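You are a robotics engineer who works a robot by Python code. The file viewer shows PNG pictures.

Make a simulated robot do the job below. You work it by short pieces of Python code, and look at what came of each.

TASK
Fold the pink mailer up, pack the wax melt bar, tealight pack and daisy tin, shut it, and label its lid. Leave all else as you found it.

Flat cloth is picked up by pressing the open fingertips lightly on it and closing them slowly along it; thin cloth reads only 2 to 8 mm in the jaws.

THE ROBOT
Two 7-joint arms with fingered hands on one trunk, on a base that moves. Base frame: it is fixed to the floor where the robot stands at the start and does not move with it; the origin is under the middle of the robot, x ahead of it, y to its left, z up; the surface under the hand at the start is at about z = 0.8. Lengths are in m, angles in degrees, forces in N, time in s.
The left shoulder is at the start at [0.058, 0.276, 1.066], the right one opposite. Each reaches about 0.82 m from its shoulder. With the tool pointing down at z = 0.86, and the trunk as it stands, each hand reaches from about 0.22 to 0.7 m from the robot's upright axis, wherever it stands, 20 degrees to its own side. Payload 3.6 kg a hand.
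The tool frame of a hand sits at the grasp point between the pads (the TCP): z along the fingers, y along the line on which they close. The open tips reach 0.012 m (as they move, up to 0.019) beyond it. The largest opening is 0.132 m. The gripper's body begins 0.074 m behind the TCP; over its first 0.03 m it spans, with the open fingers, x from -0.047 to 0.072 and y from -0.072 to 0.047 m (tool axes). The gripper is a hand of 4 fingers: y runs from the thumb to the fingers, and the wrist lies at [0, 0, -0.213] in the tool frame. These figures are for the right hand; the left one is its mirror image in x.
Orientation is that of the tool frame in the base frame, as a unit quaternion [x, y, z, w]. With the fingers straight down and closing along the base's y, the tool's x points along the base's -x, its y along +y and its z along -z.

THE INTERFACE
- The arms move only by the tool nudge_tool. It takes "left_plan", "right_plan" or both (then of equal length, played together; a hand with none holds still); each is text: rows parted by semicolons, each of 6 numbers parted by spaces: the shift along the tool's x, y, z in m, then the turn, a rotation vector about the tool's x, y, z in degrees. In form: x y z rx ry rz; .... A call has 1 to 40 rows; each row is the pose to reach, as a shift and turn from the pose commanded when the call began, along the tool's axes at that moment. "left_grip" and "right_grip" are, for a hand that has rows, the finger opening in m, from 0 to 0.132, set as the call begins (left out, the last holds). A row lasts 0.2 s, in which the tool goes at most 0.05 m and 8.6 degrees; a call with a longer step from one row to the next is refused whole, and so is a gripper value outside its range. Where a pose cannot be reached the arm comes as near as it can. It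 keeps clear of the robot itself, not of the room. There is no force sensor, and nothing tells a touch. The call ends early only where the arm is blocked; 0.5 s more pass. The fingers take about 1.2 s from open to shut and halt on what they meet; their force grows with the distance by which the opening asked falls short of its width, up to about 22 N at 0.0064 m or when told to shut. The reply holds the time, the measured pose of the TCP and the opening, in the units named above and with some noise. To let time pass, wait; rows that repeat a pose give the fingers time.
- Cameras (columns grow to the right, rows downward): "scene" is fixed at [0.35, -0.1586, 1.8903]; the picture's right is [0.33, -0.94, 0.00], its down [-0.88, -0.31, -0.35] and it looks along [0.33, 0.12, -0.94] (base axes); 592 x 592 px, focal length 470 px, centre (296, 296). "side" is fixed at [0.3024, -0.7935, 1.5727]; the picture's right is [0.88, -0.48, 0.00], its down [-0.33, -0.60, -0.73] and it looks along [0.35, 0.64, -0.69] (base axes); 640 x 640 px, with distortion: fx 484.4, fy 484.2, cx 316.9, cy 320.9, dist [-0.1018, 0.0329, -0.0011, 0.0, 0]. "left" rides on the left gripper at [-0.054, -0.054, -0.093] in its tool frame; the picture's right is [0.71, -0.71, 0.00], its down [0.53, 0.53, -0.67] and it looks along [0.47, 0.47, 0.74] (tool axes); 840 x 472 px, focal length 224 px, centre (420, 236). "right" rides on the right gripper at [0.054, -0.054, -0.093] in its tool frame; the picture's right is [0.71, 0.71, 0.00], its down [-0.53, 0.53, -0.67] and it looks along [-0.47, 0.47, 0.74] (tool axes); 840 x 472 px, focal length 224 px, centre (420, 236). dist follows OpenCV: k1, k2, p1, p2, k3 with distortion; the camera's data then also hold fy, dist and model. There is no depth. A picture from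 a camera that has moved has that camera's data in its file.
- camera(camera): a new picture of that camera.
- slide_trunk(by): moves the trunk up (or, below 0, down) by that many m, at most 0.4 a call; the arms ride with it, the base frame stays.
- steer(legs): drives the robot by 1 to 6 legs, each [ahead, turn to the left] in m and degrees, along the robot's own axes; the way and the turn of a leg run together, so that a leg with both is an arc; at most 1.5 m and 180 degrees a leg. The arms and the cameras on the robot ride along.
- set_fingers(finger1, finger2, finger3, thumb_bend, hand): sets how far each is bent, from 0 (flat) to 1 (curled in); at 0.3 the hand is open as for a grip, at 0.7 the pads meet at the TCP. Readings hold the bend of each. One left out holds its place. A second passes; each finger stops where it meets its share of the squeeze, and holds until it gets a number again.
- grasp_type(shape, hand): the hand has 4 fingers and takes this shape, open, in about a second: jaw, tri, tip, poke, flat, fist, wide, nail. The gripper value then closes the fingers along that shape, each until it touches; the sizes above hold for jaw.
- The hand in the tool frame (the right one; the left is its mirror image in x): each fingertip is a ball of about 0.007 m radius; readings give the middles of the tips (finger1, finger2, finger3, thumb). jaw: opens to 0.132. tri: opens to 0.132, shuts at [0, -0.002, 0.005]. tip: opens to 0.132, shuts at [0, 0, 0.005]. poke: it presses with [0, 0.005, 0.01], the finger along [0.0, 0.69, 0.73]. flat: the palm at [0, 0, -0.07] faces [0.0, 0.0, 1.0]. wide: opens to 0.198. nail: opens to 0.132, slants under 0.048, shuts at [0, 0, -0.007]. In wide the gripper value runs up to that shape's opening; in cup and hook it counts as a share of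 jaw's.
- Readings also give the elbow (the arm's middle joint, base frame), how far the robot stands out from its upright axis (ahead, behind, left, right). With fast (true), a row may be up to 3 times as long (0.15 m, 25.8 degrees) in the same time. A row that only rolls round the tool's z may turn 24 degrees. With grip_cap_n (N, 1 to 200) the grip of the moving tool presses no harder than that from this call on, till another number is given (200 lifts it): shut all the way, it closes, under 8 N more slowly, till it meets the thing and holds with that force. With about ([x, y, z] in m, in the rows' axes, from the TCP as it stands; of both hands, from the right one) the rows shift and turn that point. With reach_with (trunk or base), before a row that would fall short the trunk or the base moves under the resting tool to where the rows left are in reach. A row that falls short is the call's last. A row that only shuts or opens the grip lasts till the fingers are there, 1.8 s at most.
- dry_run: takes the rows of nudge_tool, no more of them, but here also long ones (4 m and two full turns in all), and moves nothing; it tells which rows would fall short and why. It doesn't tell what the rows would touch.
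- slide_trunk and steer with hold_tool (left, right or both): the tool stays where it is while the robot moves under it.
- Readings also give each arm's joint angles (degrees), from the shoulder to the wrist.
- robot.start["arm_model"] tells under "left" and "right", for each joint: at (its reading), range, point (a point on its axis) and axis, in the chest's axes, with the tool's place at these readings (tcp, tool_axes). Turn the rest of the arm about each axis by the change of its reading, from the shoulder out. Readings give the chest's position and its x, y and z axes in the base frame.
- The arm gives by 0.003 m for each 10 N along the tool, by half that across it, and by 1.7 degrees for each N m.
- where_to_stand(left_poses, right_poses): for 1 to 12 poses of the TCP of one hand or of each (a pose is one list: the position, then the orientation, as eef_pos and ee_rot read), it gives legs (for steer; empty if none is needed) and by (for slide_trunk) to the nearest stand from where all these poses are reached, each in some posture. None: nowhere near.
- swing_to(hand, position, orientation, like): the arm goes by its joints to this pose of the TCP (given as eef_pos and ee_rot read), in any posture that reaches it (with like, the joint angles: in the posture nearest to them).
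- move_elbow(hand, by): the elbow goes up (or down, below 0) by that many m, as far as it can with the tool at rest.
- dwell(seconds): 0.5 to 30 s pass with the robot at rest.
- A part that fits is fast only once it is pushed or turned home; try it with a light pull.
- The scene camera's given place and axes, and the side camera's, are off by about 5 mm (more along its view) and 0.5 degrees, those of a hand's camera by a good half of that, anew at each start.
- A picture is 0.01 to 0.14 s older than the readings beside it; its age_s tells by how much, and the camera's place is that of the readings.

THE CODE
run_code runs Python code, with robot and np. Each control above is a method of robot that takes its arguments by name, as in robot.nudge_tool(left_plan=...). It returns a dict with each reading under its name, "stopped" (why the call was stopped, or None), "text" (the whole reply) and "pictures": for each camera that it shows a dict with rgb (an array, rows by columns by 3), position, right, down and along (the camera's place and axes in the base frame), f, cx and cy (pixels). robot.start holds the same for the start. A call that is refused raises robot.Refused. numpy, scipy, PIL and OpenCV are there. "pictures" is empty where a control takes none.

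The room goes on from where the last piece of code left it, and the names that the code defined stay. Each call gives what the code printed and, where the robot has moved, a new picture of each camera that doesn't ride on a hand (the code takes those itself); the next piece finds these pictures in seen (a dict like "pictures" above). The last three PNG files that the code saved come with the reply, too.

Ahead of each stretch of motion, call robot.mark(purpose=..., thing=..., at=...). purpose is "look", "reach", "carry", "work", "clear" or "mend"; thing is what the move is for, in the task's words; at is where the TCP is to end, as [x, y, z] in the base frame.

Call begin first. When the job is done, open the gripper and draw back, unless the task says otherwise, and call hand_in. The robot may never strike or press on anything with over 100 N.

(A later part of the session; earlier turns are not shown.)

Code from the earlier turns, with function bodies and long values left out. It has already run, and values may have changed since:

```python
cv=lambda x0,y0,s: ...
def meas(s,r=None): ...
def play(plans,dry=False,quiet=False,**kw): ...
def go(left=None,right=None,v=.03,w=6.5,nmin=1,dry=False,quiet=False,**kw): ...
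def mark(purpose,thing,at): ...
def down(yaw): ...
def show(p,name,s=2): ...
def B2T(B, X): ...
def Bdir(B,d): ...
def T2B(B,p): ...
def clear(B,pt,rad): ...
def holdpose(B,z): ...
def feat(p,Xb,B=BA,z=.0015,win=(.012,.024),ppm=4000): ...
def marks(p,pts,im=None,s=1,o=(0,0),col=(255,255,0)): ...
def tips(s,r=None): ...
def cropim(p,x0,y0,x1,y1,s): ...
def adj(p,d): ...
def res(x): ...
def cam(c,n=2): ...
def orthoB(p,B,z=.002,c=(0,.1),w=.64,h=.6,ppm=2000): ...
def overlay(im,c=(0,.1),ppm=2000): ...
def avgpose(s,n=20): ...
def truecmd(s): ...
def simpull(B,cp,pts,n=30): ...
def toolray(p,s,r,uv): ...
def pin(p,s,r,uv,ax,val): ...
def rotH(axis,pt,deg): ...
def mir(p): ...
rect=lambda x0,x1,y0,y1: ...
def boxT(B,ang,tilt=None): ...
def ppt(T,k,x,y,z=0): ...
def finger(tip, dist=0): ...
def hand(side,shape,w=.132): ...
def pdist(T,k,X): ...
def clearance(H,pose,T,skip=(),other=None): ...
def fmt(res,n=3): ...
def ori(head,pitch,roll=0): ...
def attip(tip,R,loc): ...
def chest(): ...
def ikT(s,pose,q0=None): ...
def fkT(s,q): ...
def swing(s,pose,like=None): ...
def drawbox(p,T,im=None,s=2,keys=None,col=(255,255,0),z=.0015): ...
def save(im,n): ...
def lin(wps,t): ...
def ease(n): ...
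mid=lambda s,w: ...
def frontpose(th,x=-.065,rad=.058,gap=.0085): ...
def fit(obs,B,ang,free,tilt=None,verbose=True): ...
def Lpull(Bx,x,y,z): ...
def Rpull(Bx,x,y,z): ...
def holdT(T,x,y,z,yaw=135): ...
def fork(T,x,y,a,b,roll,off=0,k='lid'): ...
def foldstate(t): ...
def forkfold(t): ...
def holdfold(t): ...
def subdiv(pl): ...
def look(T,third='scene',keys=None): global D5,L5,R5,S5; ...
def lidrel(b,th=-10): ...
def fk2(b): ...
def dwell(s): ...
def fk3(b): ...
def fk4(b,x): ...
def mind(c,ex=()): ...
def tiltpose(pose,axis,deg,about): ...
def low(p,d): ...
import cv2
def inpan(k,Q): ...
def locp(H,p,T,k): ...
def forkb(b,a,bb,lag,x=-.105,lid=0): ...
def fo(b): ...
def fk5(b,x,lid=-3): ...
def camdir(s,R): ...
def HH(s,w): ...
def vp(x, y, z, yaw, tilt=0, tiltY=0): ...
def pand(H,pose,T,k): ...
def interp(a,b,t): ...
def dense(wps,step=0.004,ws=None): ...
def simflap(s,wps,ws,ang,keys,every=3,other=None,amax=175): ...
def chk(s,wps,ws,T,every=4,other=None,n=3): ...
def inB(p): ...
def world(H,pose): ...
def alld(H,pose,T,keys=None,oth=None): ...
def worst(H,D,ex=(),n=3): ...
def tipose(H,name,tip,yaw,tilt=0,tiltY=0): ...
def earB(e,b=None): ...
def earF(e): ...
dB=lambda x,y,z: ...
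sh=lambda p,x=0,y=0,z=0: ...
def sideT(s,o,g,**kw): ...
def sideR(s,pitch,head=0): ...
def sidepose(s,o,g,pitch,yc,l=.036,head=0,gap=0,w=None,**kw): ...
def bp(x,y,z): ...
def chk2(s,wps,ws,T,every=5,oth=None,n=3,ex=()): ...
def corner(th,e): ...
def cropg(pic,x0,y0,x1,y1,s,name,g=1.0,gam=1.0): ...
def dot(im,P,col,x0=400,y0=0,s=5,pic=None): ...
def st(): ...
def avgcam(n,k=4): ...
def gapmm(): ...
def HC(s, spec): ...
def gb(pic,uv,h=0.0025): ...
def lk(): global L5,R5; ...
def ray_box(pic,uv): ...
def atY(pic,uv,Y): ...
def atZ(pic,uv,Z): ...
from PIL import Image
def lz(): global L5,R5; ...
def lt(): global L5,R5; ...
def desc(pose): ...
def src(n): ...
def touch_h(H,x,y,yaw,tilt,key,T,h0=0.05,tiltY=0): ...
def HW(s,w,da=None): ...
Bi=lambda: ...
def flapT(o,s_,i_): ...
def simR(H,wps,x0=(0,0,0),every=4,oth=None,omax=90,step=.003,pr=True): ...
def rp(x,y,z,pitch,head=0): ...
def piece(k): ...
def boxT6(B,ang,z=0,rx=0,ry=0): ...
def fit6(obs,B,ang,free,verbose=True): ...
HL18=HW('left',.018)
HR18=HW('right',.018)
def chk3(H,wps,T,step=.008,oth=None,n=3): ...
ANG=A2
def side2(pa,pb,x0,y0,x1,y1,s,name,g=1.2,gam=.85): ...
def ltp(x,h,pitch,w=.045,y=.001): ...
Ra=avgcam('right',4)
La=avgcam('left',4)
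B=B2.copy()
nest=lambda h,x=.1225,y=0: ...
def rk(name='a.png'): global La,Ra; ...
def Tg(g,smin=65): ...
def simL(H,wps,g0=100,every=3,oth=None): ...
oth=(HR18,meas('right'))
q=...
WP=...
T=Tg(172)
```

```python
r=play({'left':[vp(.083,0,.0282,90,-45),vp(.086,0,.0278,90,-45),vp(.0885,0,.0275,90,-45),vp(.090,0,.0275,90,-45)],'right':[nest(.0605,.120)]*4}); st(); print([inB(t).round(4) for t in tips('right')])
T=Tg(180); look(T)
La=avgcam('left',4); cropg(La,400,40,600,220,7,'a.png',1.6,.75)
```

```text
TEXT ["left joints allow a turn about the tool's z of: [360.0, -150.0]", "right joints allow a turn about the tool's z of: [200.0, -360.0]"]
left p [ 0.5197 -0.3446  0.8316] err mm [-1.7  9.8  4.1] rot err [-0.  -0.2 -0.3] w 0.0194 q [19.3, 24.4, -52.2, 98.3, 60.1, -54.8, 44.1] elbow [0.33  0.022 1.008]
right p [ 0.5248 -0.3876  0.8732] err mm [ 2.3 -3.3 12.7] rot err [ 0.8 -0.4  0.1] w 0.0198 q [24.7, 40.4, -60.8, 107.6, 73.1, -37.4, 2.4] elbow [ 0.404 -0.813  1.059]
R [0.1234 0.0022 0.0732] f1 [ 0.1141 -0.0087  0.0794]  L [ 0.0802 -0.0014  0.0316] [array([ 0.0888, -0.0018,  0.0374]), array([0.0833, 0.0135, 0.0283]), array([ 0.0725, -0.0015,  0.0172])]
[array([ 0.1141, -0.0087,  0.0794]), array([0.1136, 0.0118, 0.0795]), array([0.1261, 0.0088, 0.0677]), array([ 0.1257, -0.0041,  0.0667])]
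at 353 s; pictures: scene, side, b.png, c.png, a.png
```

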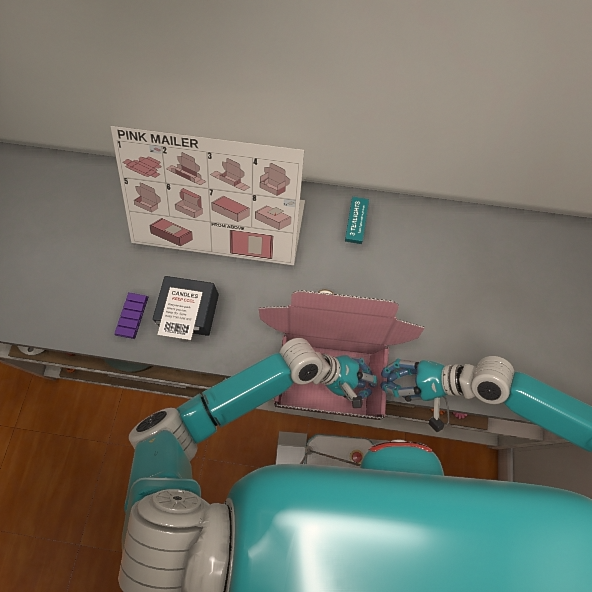

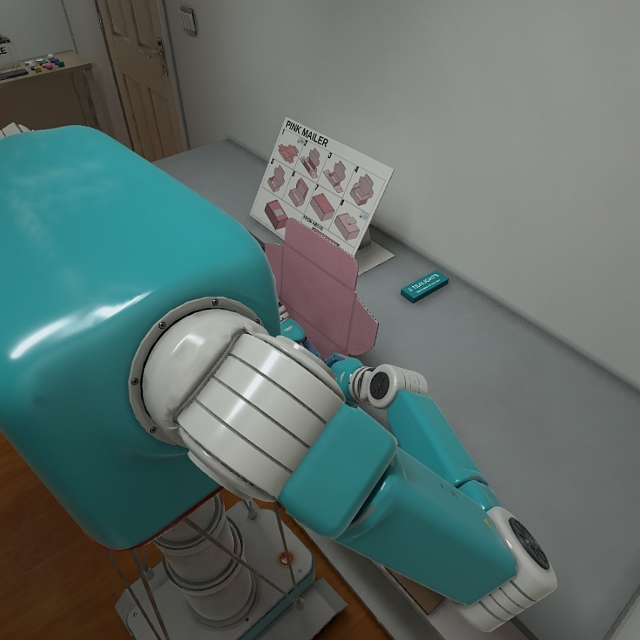

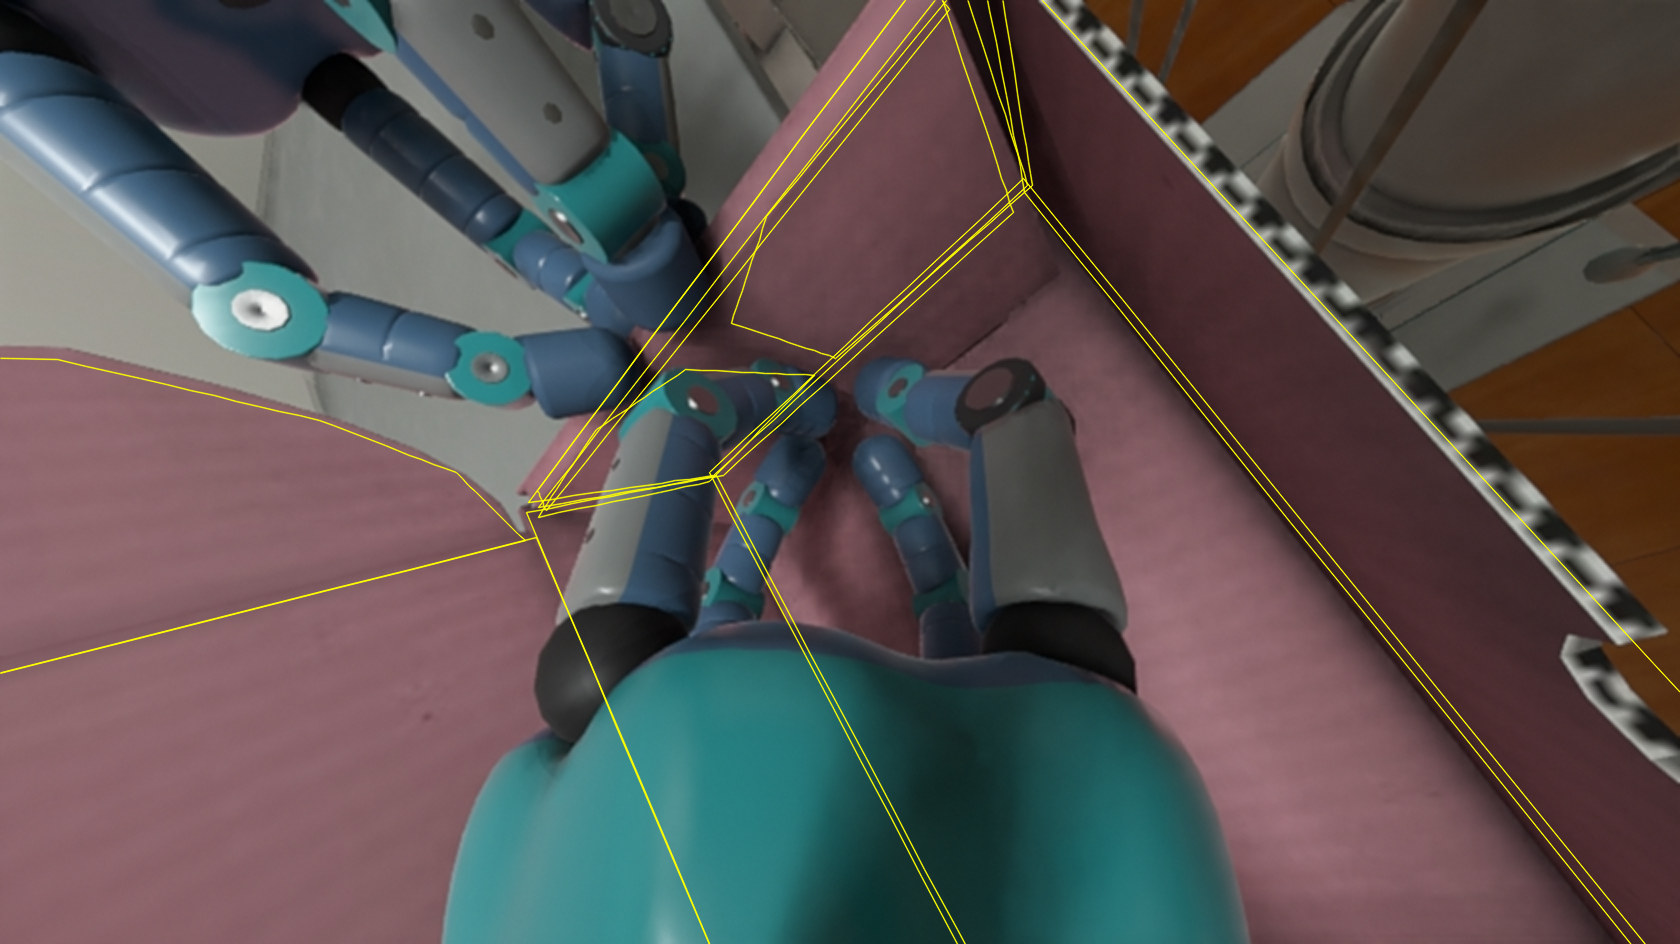

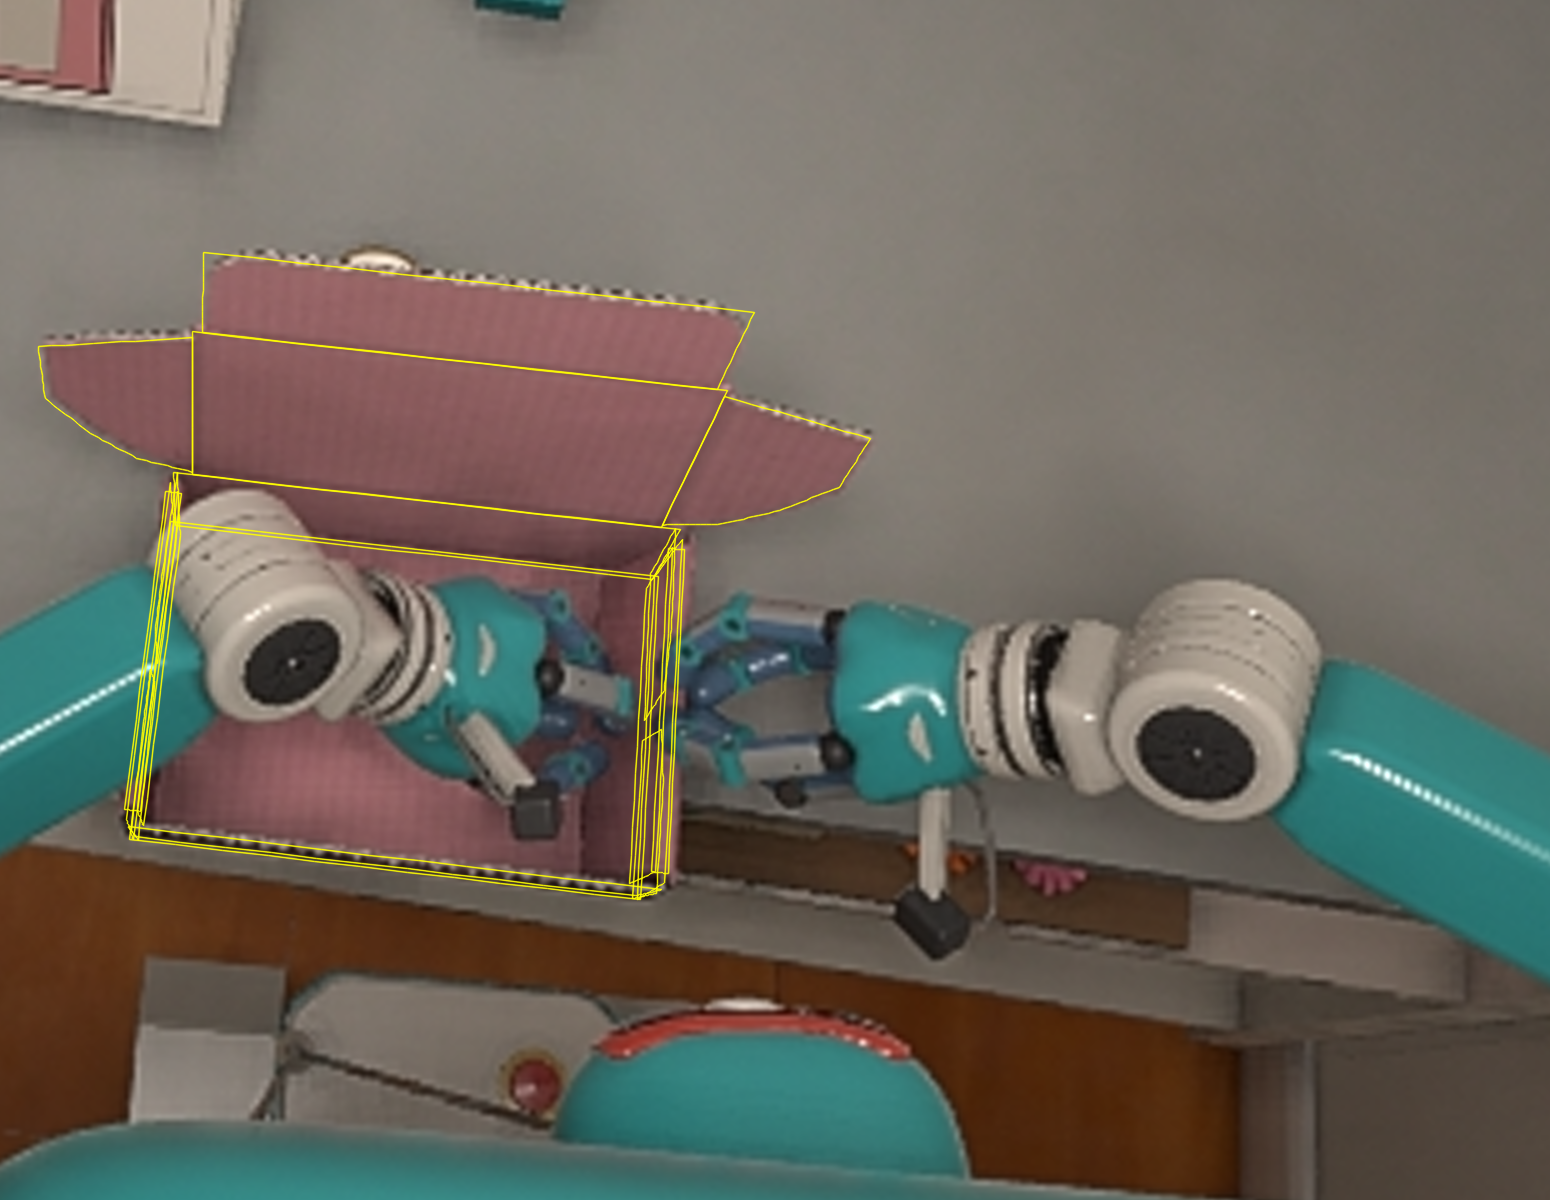

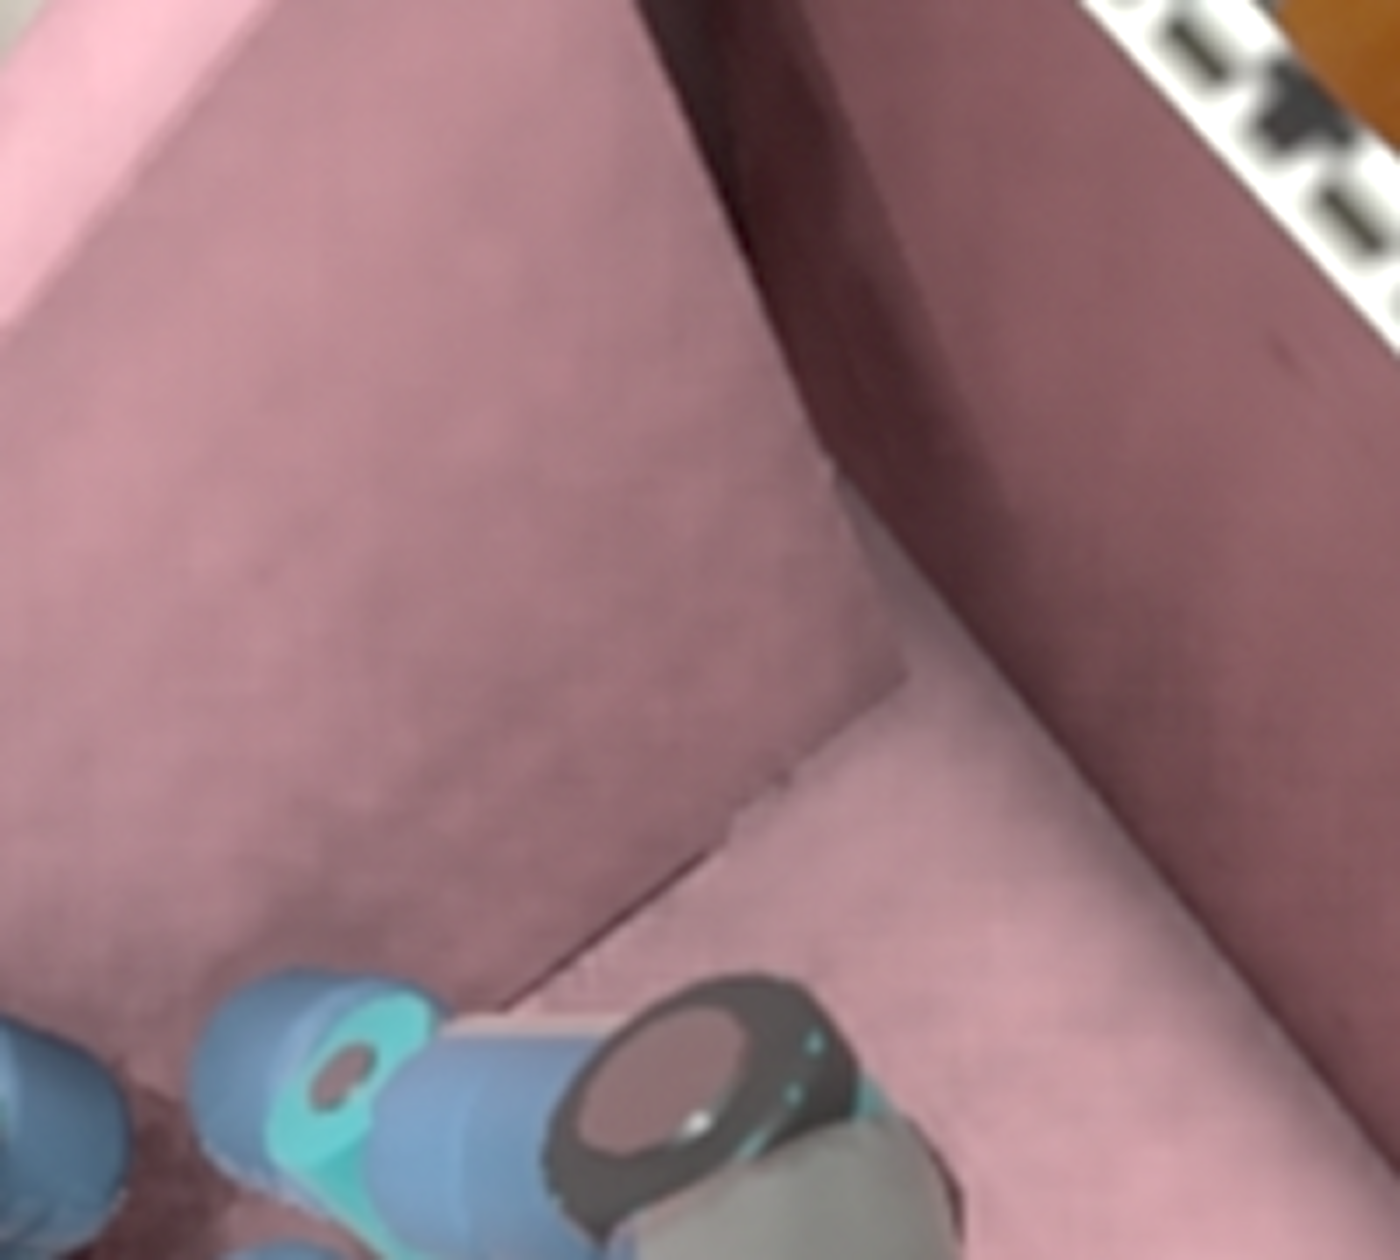

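```python
a7=cv(400,40,7)
print('foot corner',atY(La,a7(905,675),-.0674))
print('tab line',atY(La,a7(720,848),-.037))
rk('a.png'); cropg(Ra,400,15,480,75,18,'b.png',1.4,.8); cropg(La,230,200,310,280,14,'c.png',1.4,.8)
```

```text
foot corner [ 0.0898 -0.0674 -0.0011]
tab line [ 0.1829 -0.037  -0.3538]
at 353 s; pictures: a.png, b.png, c.png
```

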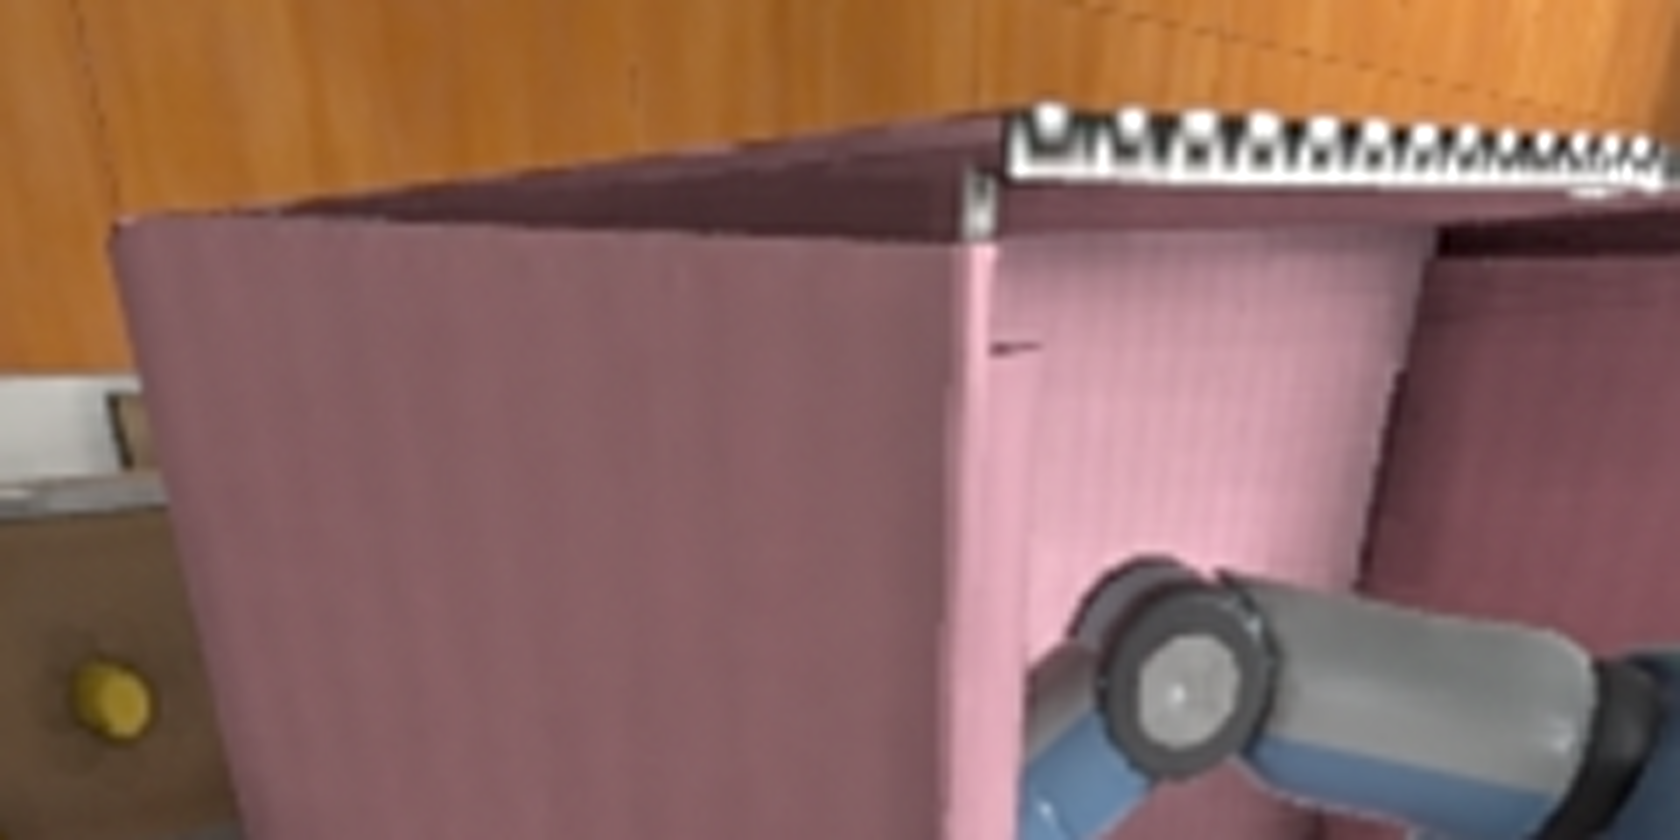

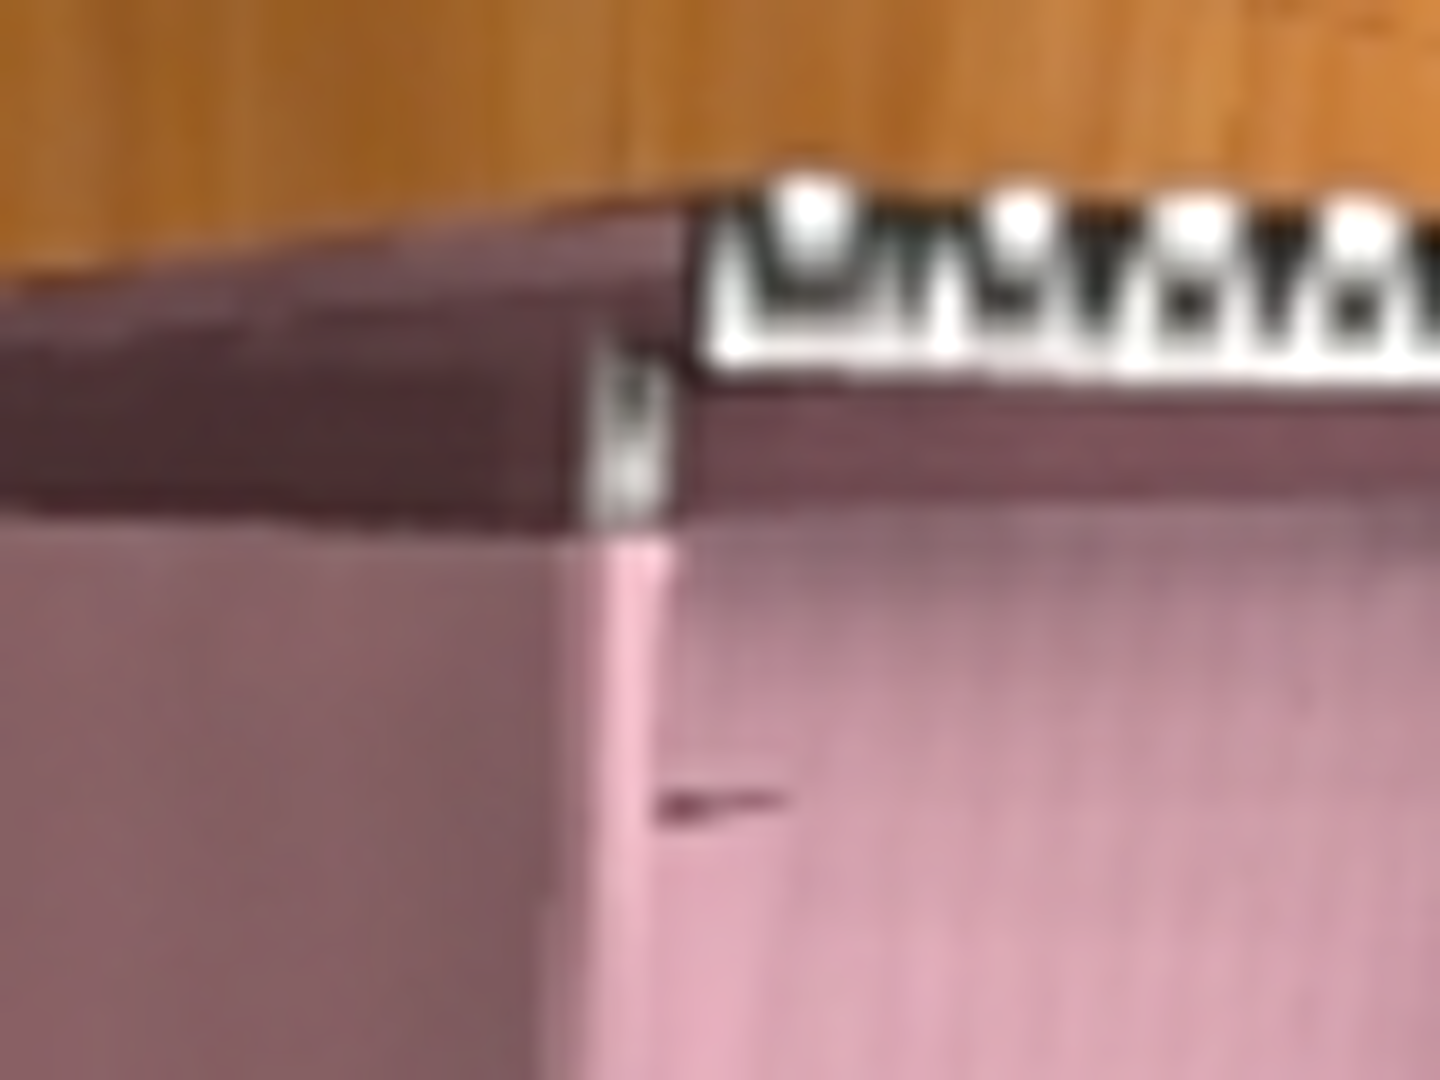

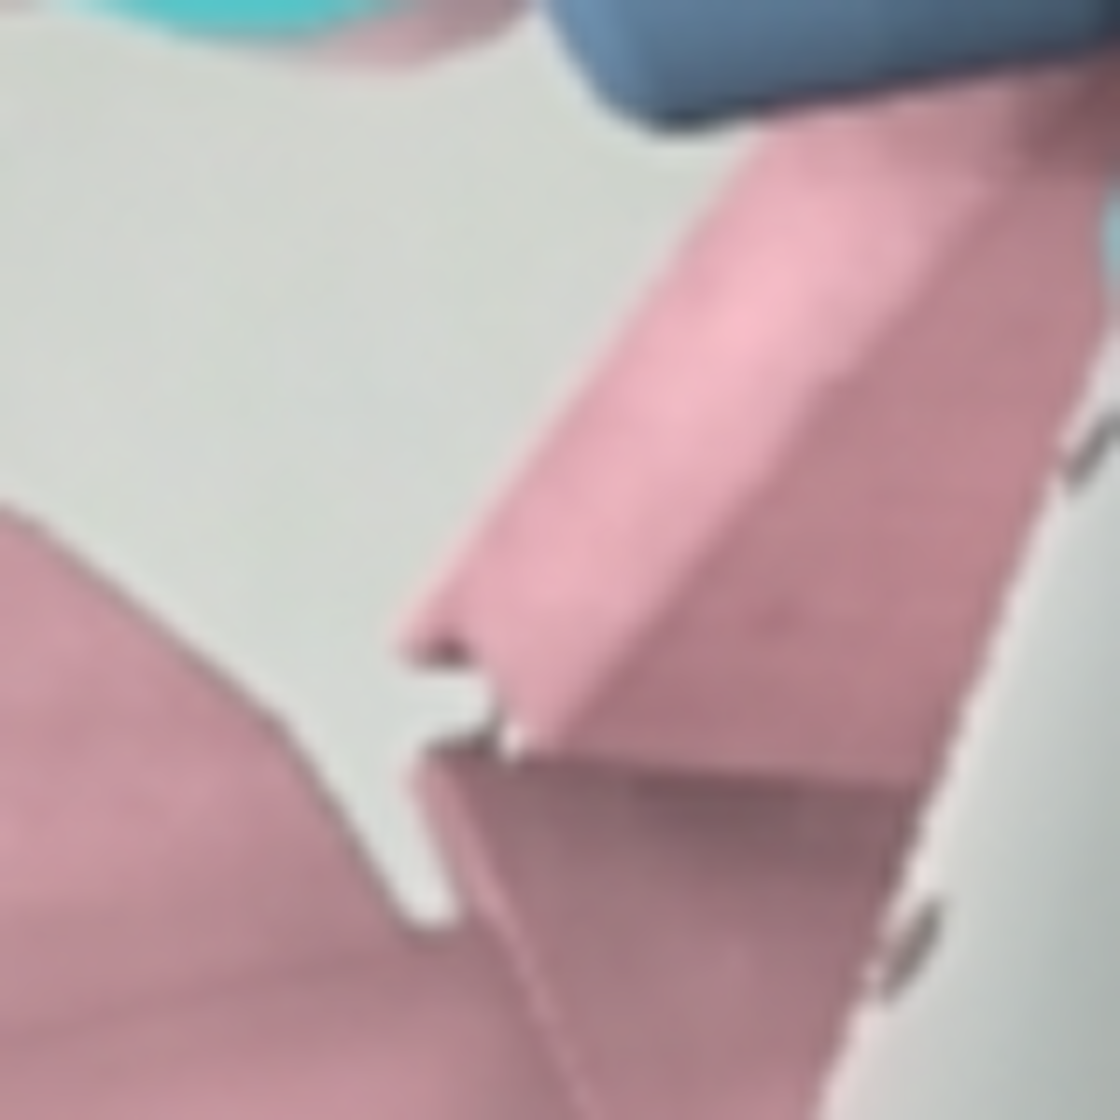

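```python
mark('mend','inner right side wall of the pink mailer: free its foot',vp(.087,0,.033,90,-45)[0])
pl={'left':[vp(x,0,h,90,-45) for x,h in((.083,.030),(.078,.032),(.077,.033),(.080,.0335),(.083,.0335),(.086,.0335))],
    'right':[nest(h,x) for h,x in((.063,.1205),(.067,.121),(.072,.122),(.074,.122),(.074,.122),(.074,.122))]}
r=play(pl); st(); print([inB(t).round(4) for t in tips('right')])
def lk2():
    global La,Ra
    La=avgcam('left',4); Ra=avgcam('right',4)
    cropg(La,400,40,600,220,7,'a.png',1.6,.75); cropg(Ra,295,10,535,130,7,'b.png',1.4,.8); cropg(La,200,0,600,300,4,'c.png',1.3,.8)
lk2()
```

```text
TEXT ["left joints allow a turn about the tool's z of: [360.0, -150.0]", "right joints allow a turn about the tool's z of: [200.0, -360.0]"]
left p [ 0.5208 -0.3441  0.8315] err mm [-0.5  6.3 -2. ] rot err [ 0.4 -0.1  0. ] w 0.0192 q [19.2, 24.6, -52.2, 99.0, 59.5, -55.2, 45.0] elbow [0.327 0.025 1.009]
right p [ 0.5252 -0.3899  0.8742] err mm [ 2.6 -3.6  0.2] rot err [-0.4 -0.1  0. ] w 0.018 q [25.1, 40.8, -60.7, 108.7, 71.7, -38.9, 4.7] elbow [ 0.407 -0.814  1.061]
R [0.1257 0.0025 0.0742] f1 [ 0.1159 -0.0073  0.0794]  L [ 0.0797 -0.0002  0.0315] [array([ 0.0933, -0.0003,  0.0397]), array([0.084 , 0.0152, 0.0275]), array([ 0.072 , -0.0004,  0.0171])]
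[array([ 0.1159, -0.0073,  0.0794]), array([0.1152, 0.0137, 0.081 ]), array([0.1287, 0.0102, 0.0673]), array([ 0.1278, -0.0051,  0.0663])]
at 354 s; pictures: scene, side, a.png, b.png, c.png
```

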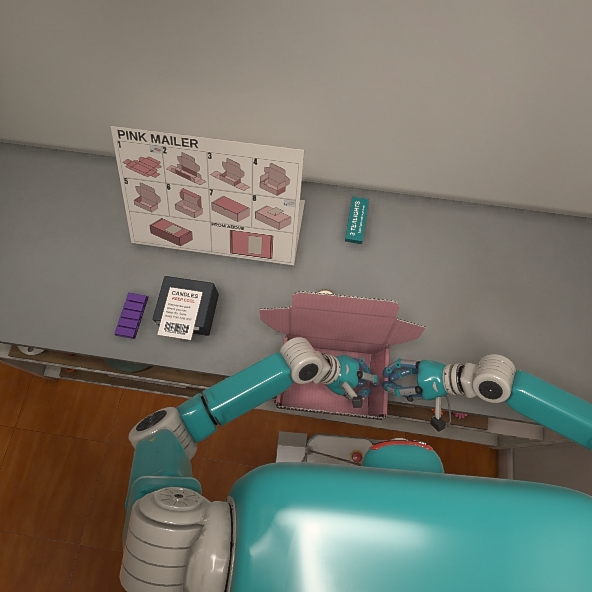

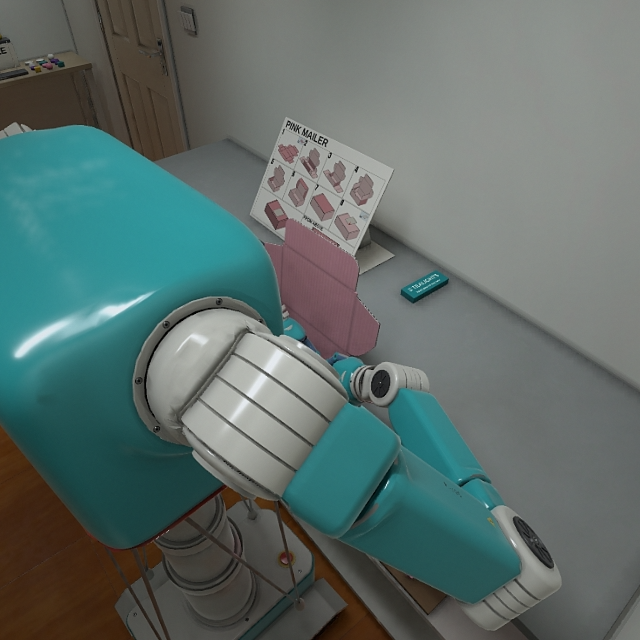

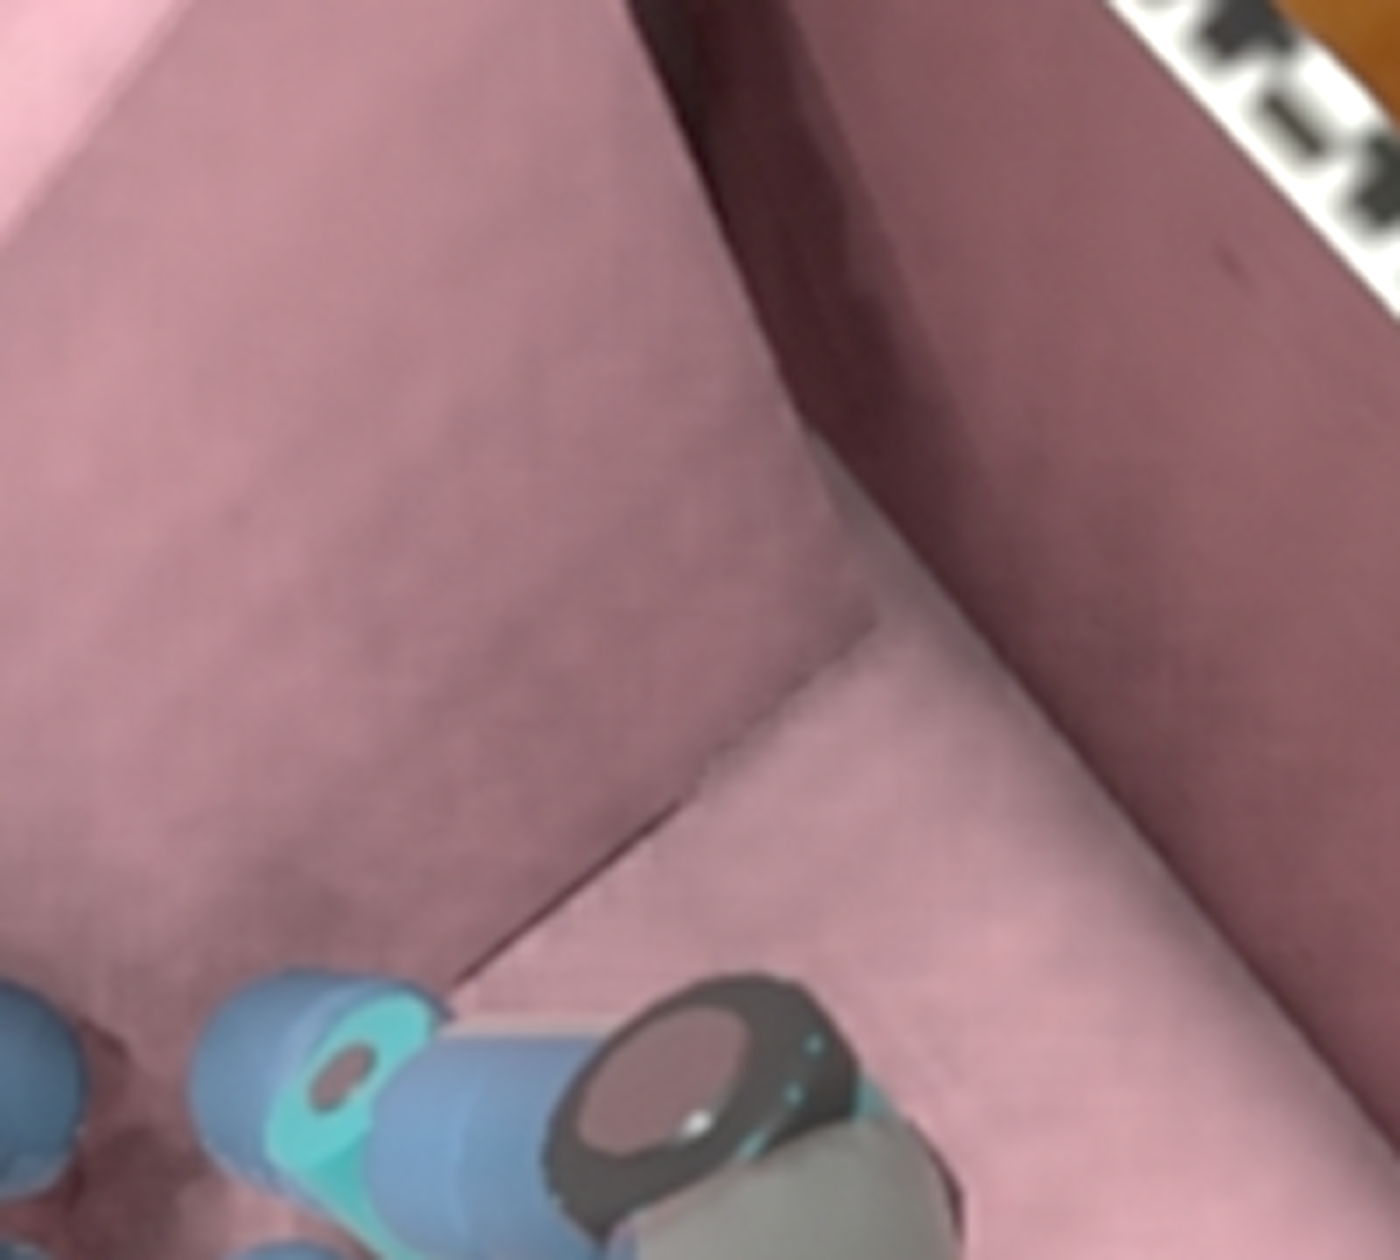

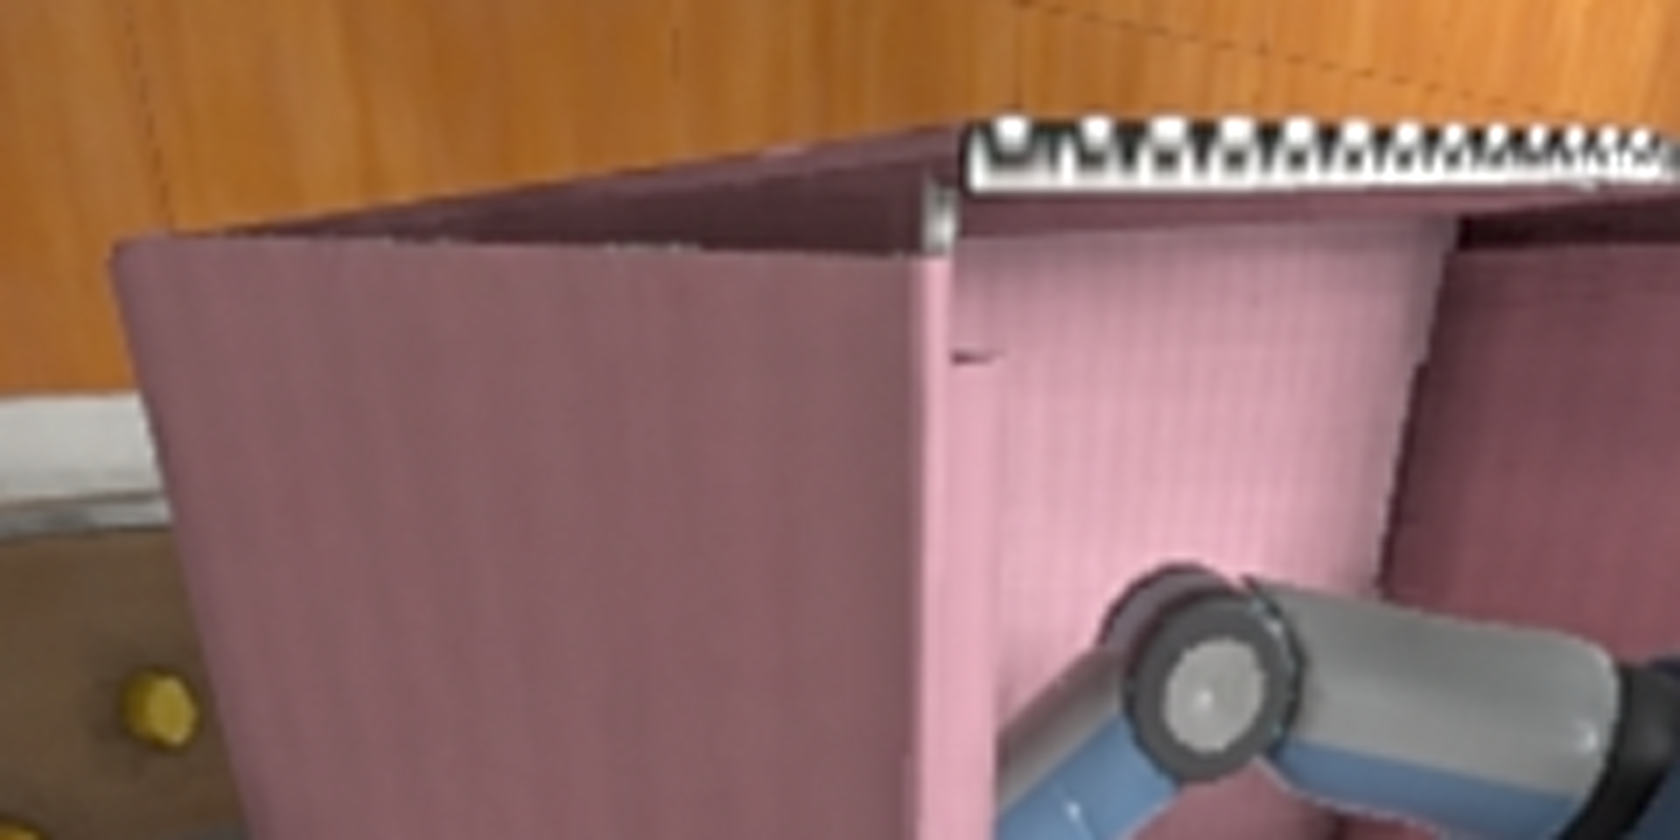

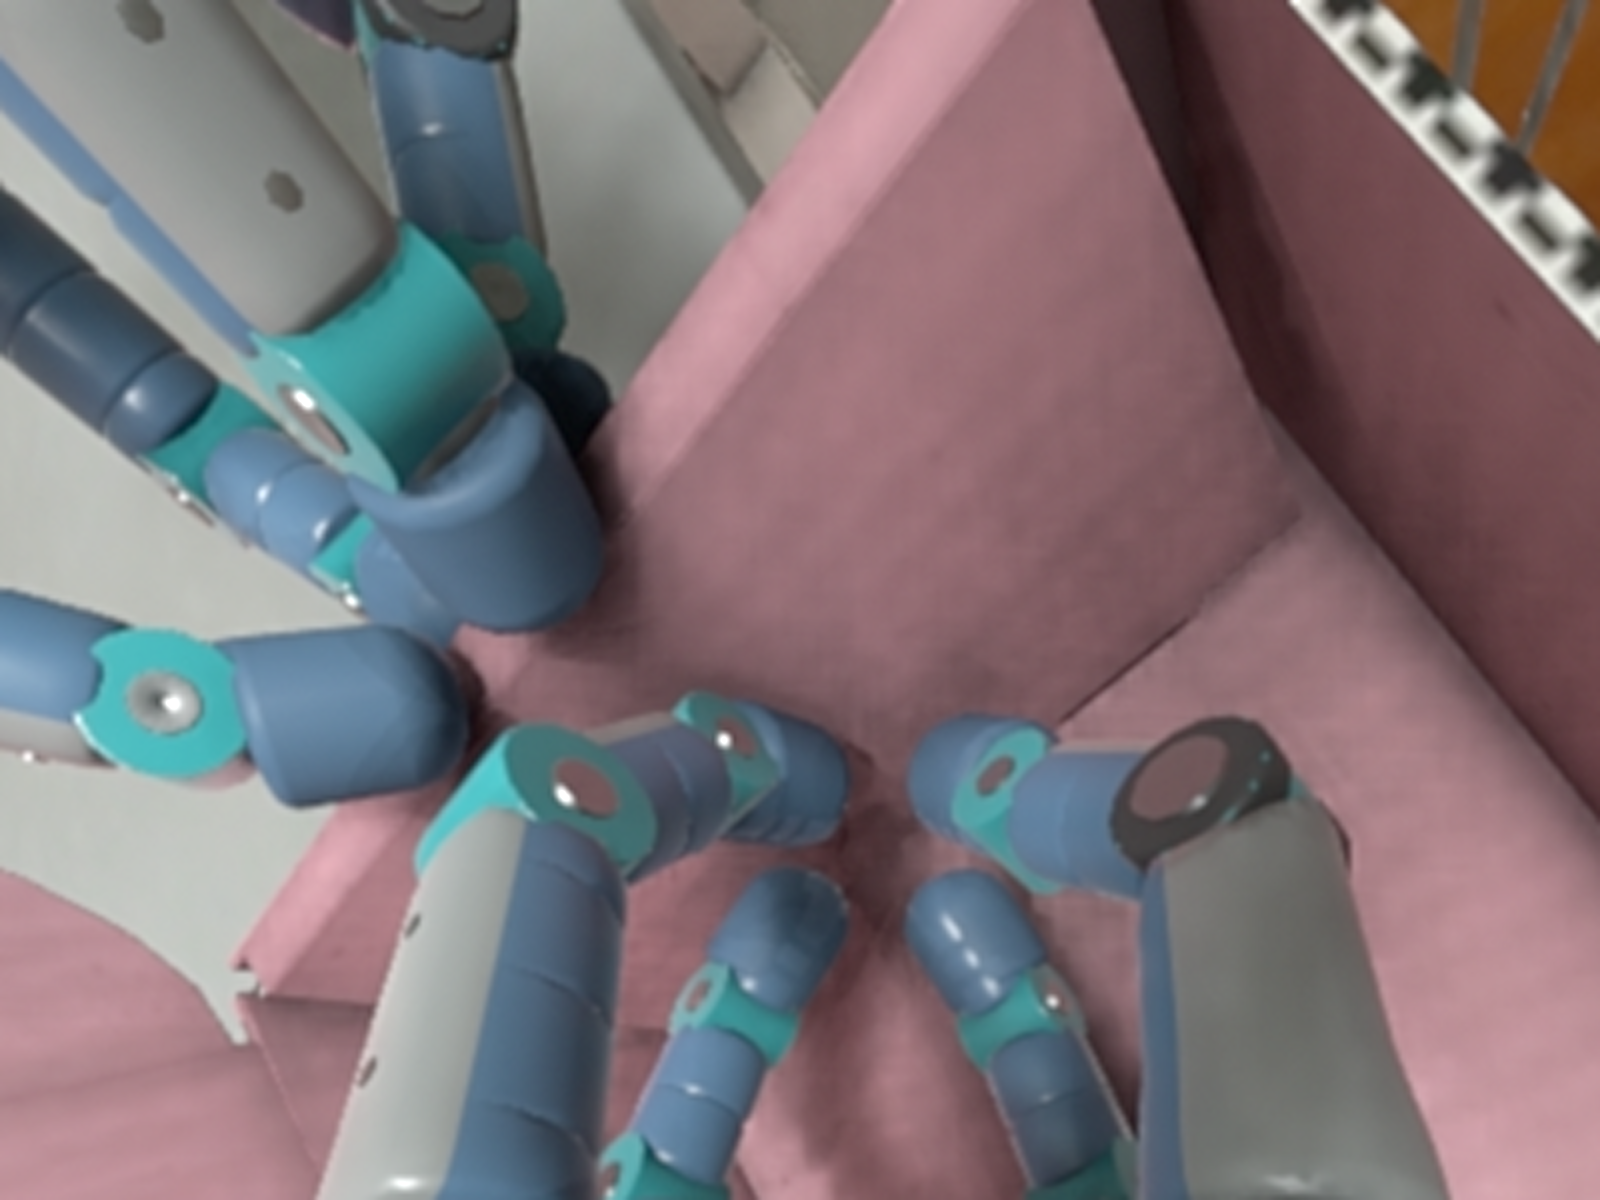

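```python
def avgf(n,k=16):
    P=[cam(n) for i in range(k)]; a=dict(P[0]); a['rgb']=np.mean([x['rgb'].astype(np.float32) for x in P],0); return a
def cropn(pic,x0,y0,x1,y1,s,name,lo=1,hi=99):
    im=cv2.resize(np.ascontiguousarray(pic['rgb'][y0:y1,x0:x1].astype(np.float32)),None,fx=s,fy=s,interpolation=cv2.INTER_CUBIC)
    a,b=np.percentile(im.mean(2),[lo,hi]); m=im.mean((0,1))/im.mean()
    Image.fromarray(np.clip((im/m-a)/(b-a)*255,0,255).astype(np.uint8)).save(name)
La=avgf('left',24); Ra=avgf('right',16)
cropn(La,458,112,542,186,16,'a.png',3,97)
cropn(La,460,0,530,110,12,'b.png',1,97)
cropn(Ra,405,15,475,75,20,'c.png',1,99)
```

```text
at 354 s; pictures: a.png, b.png, c.png
```

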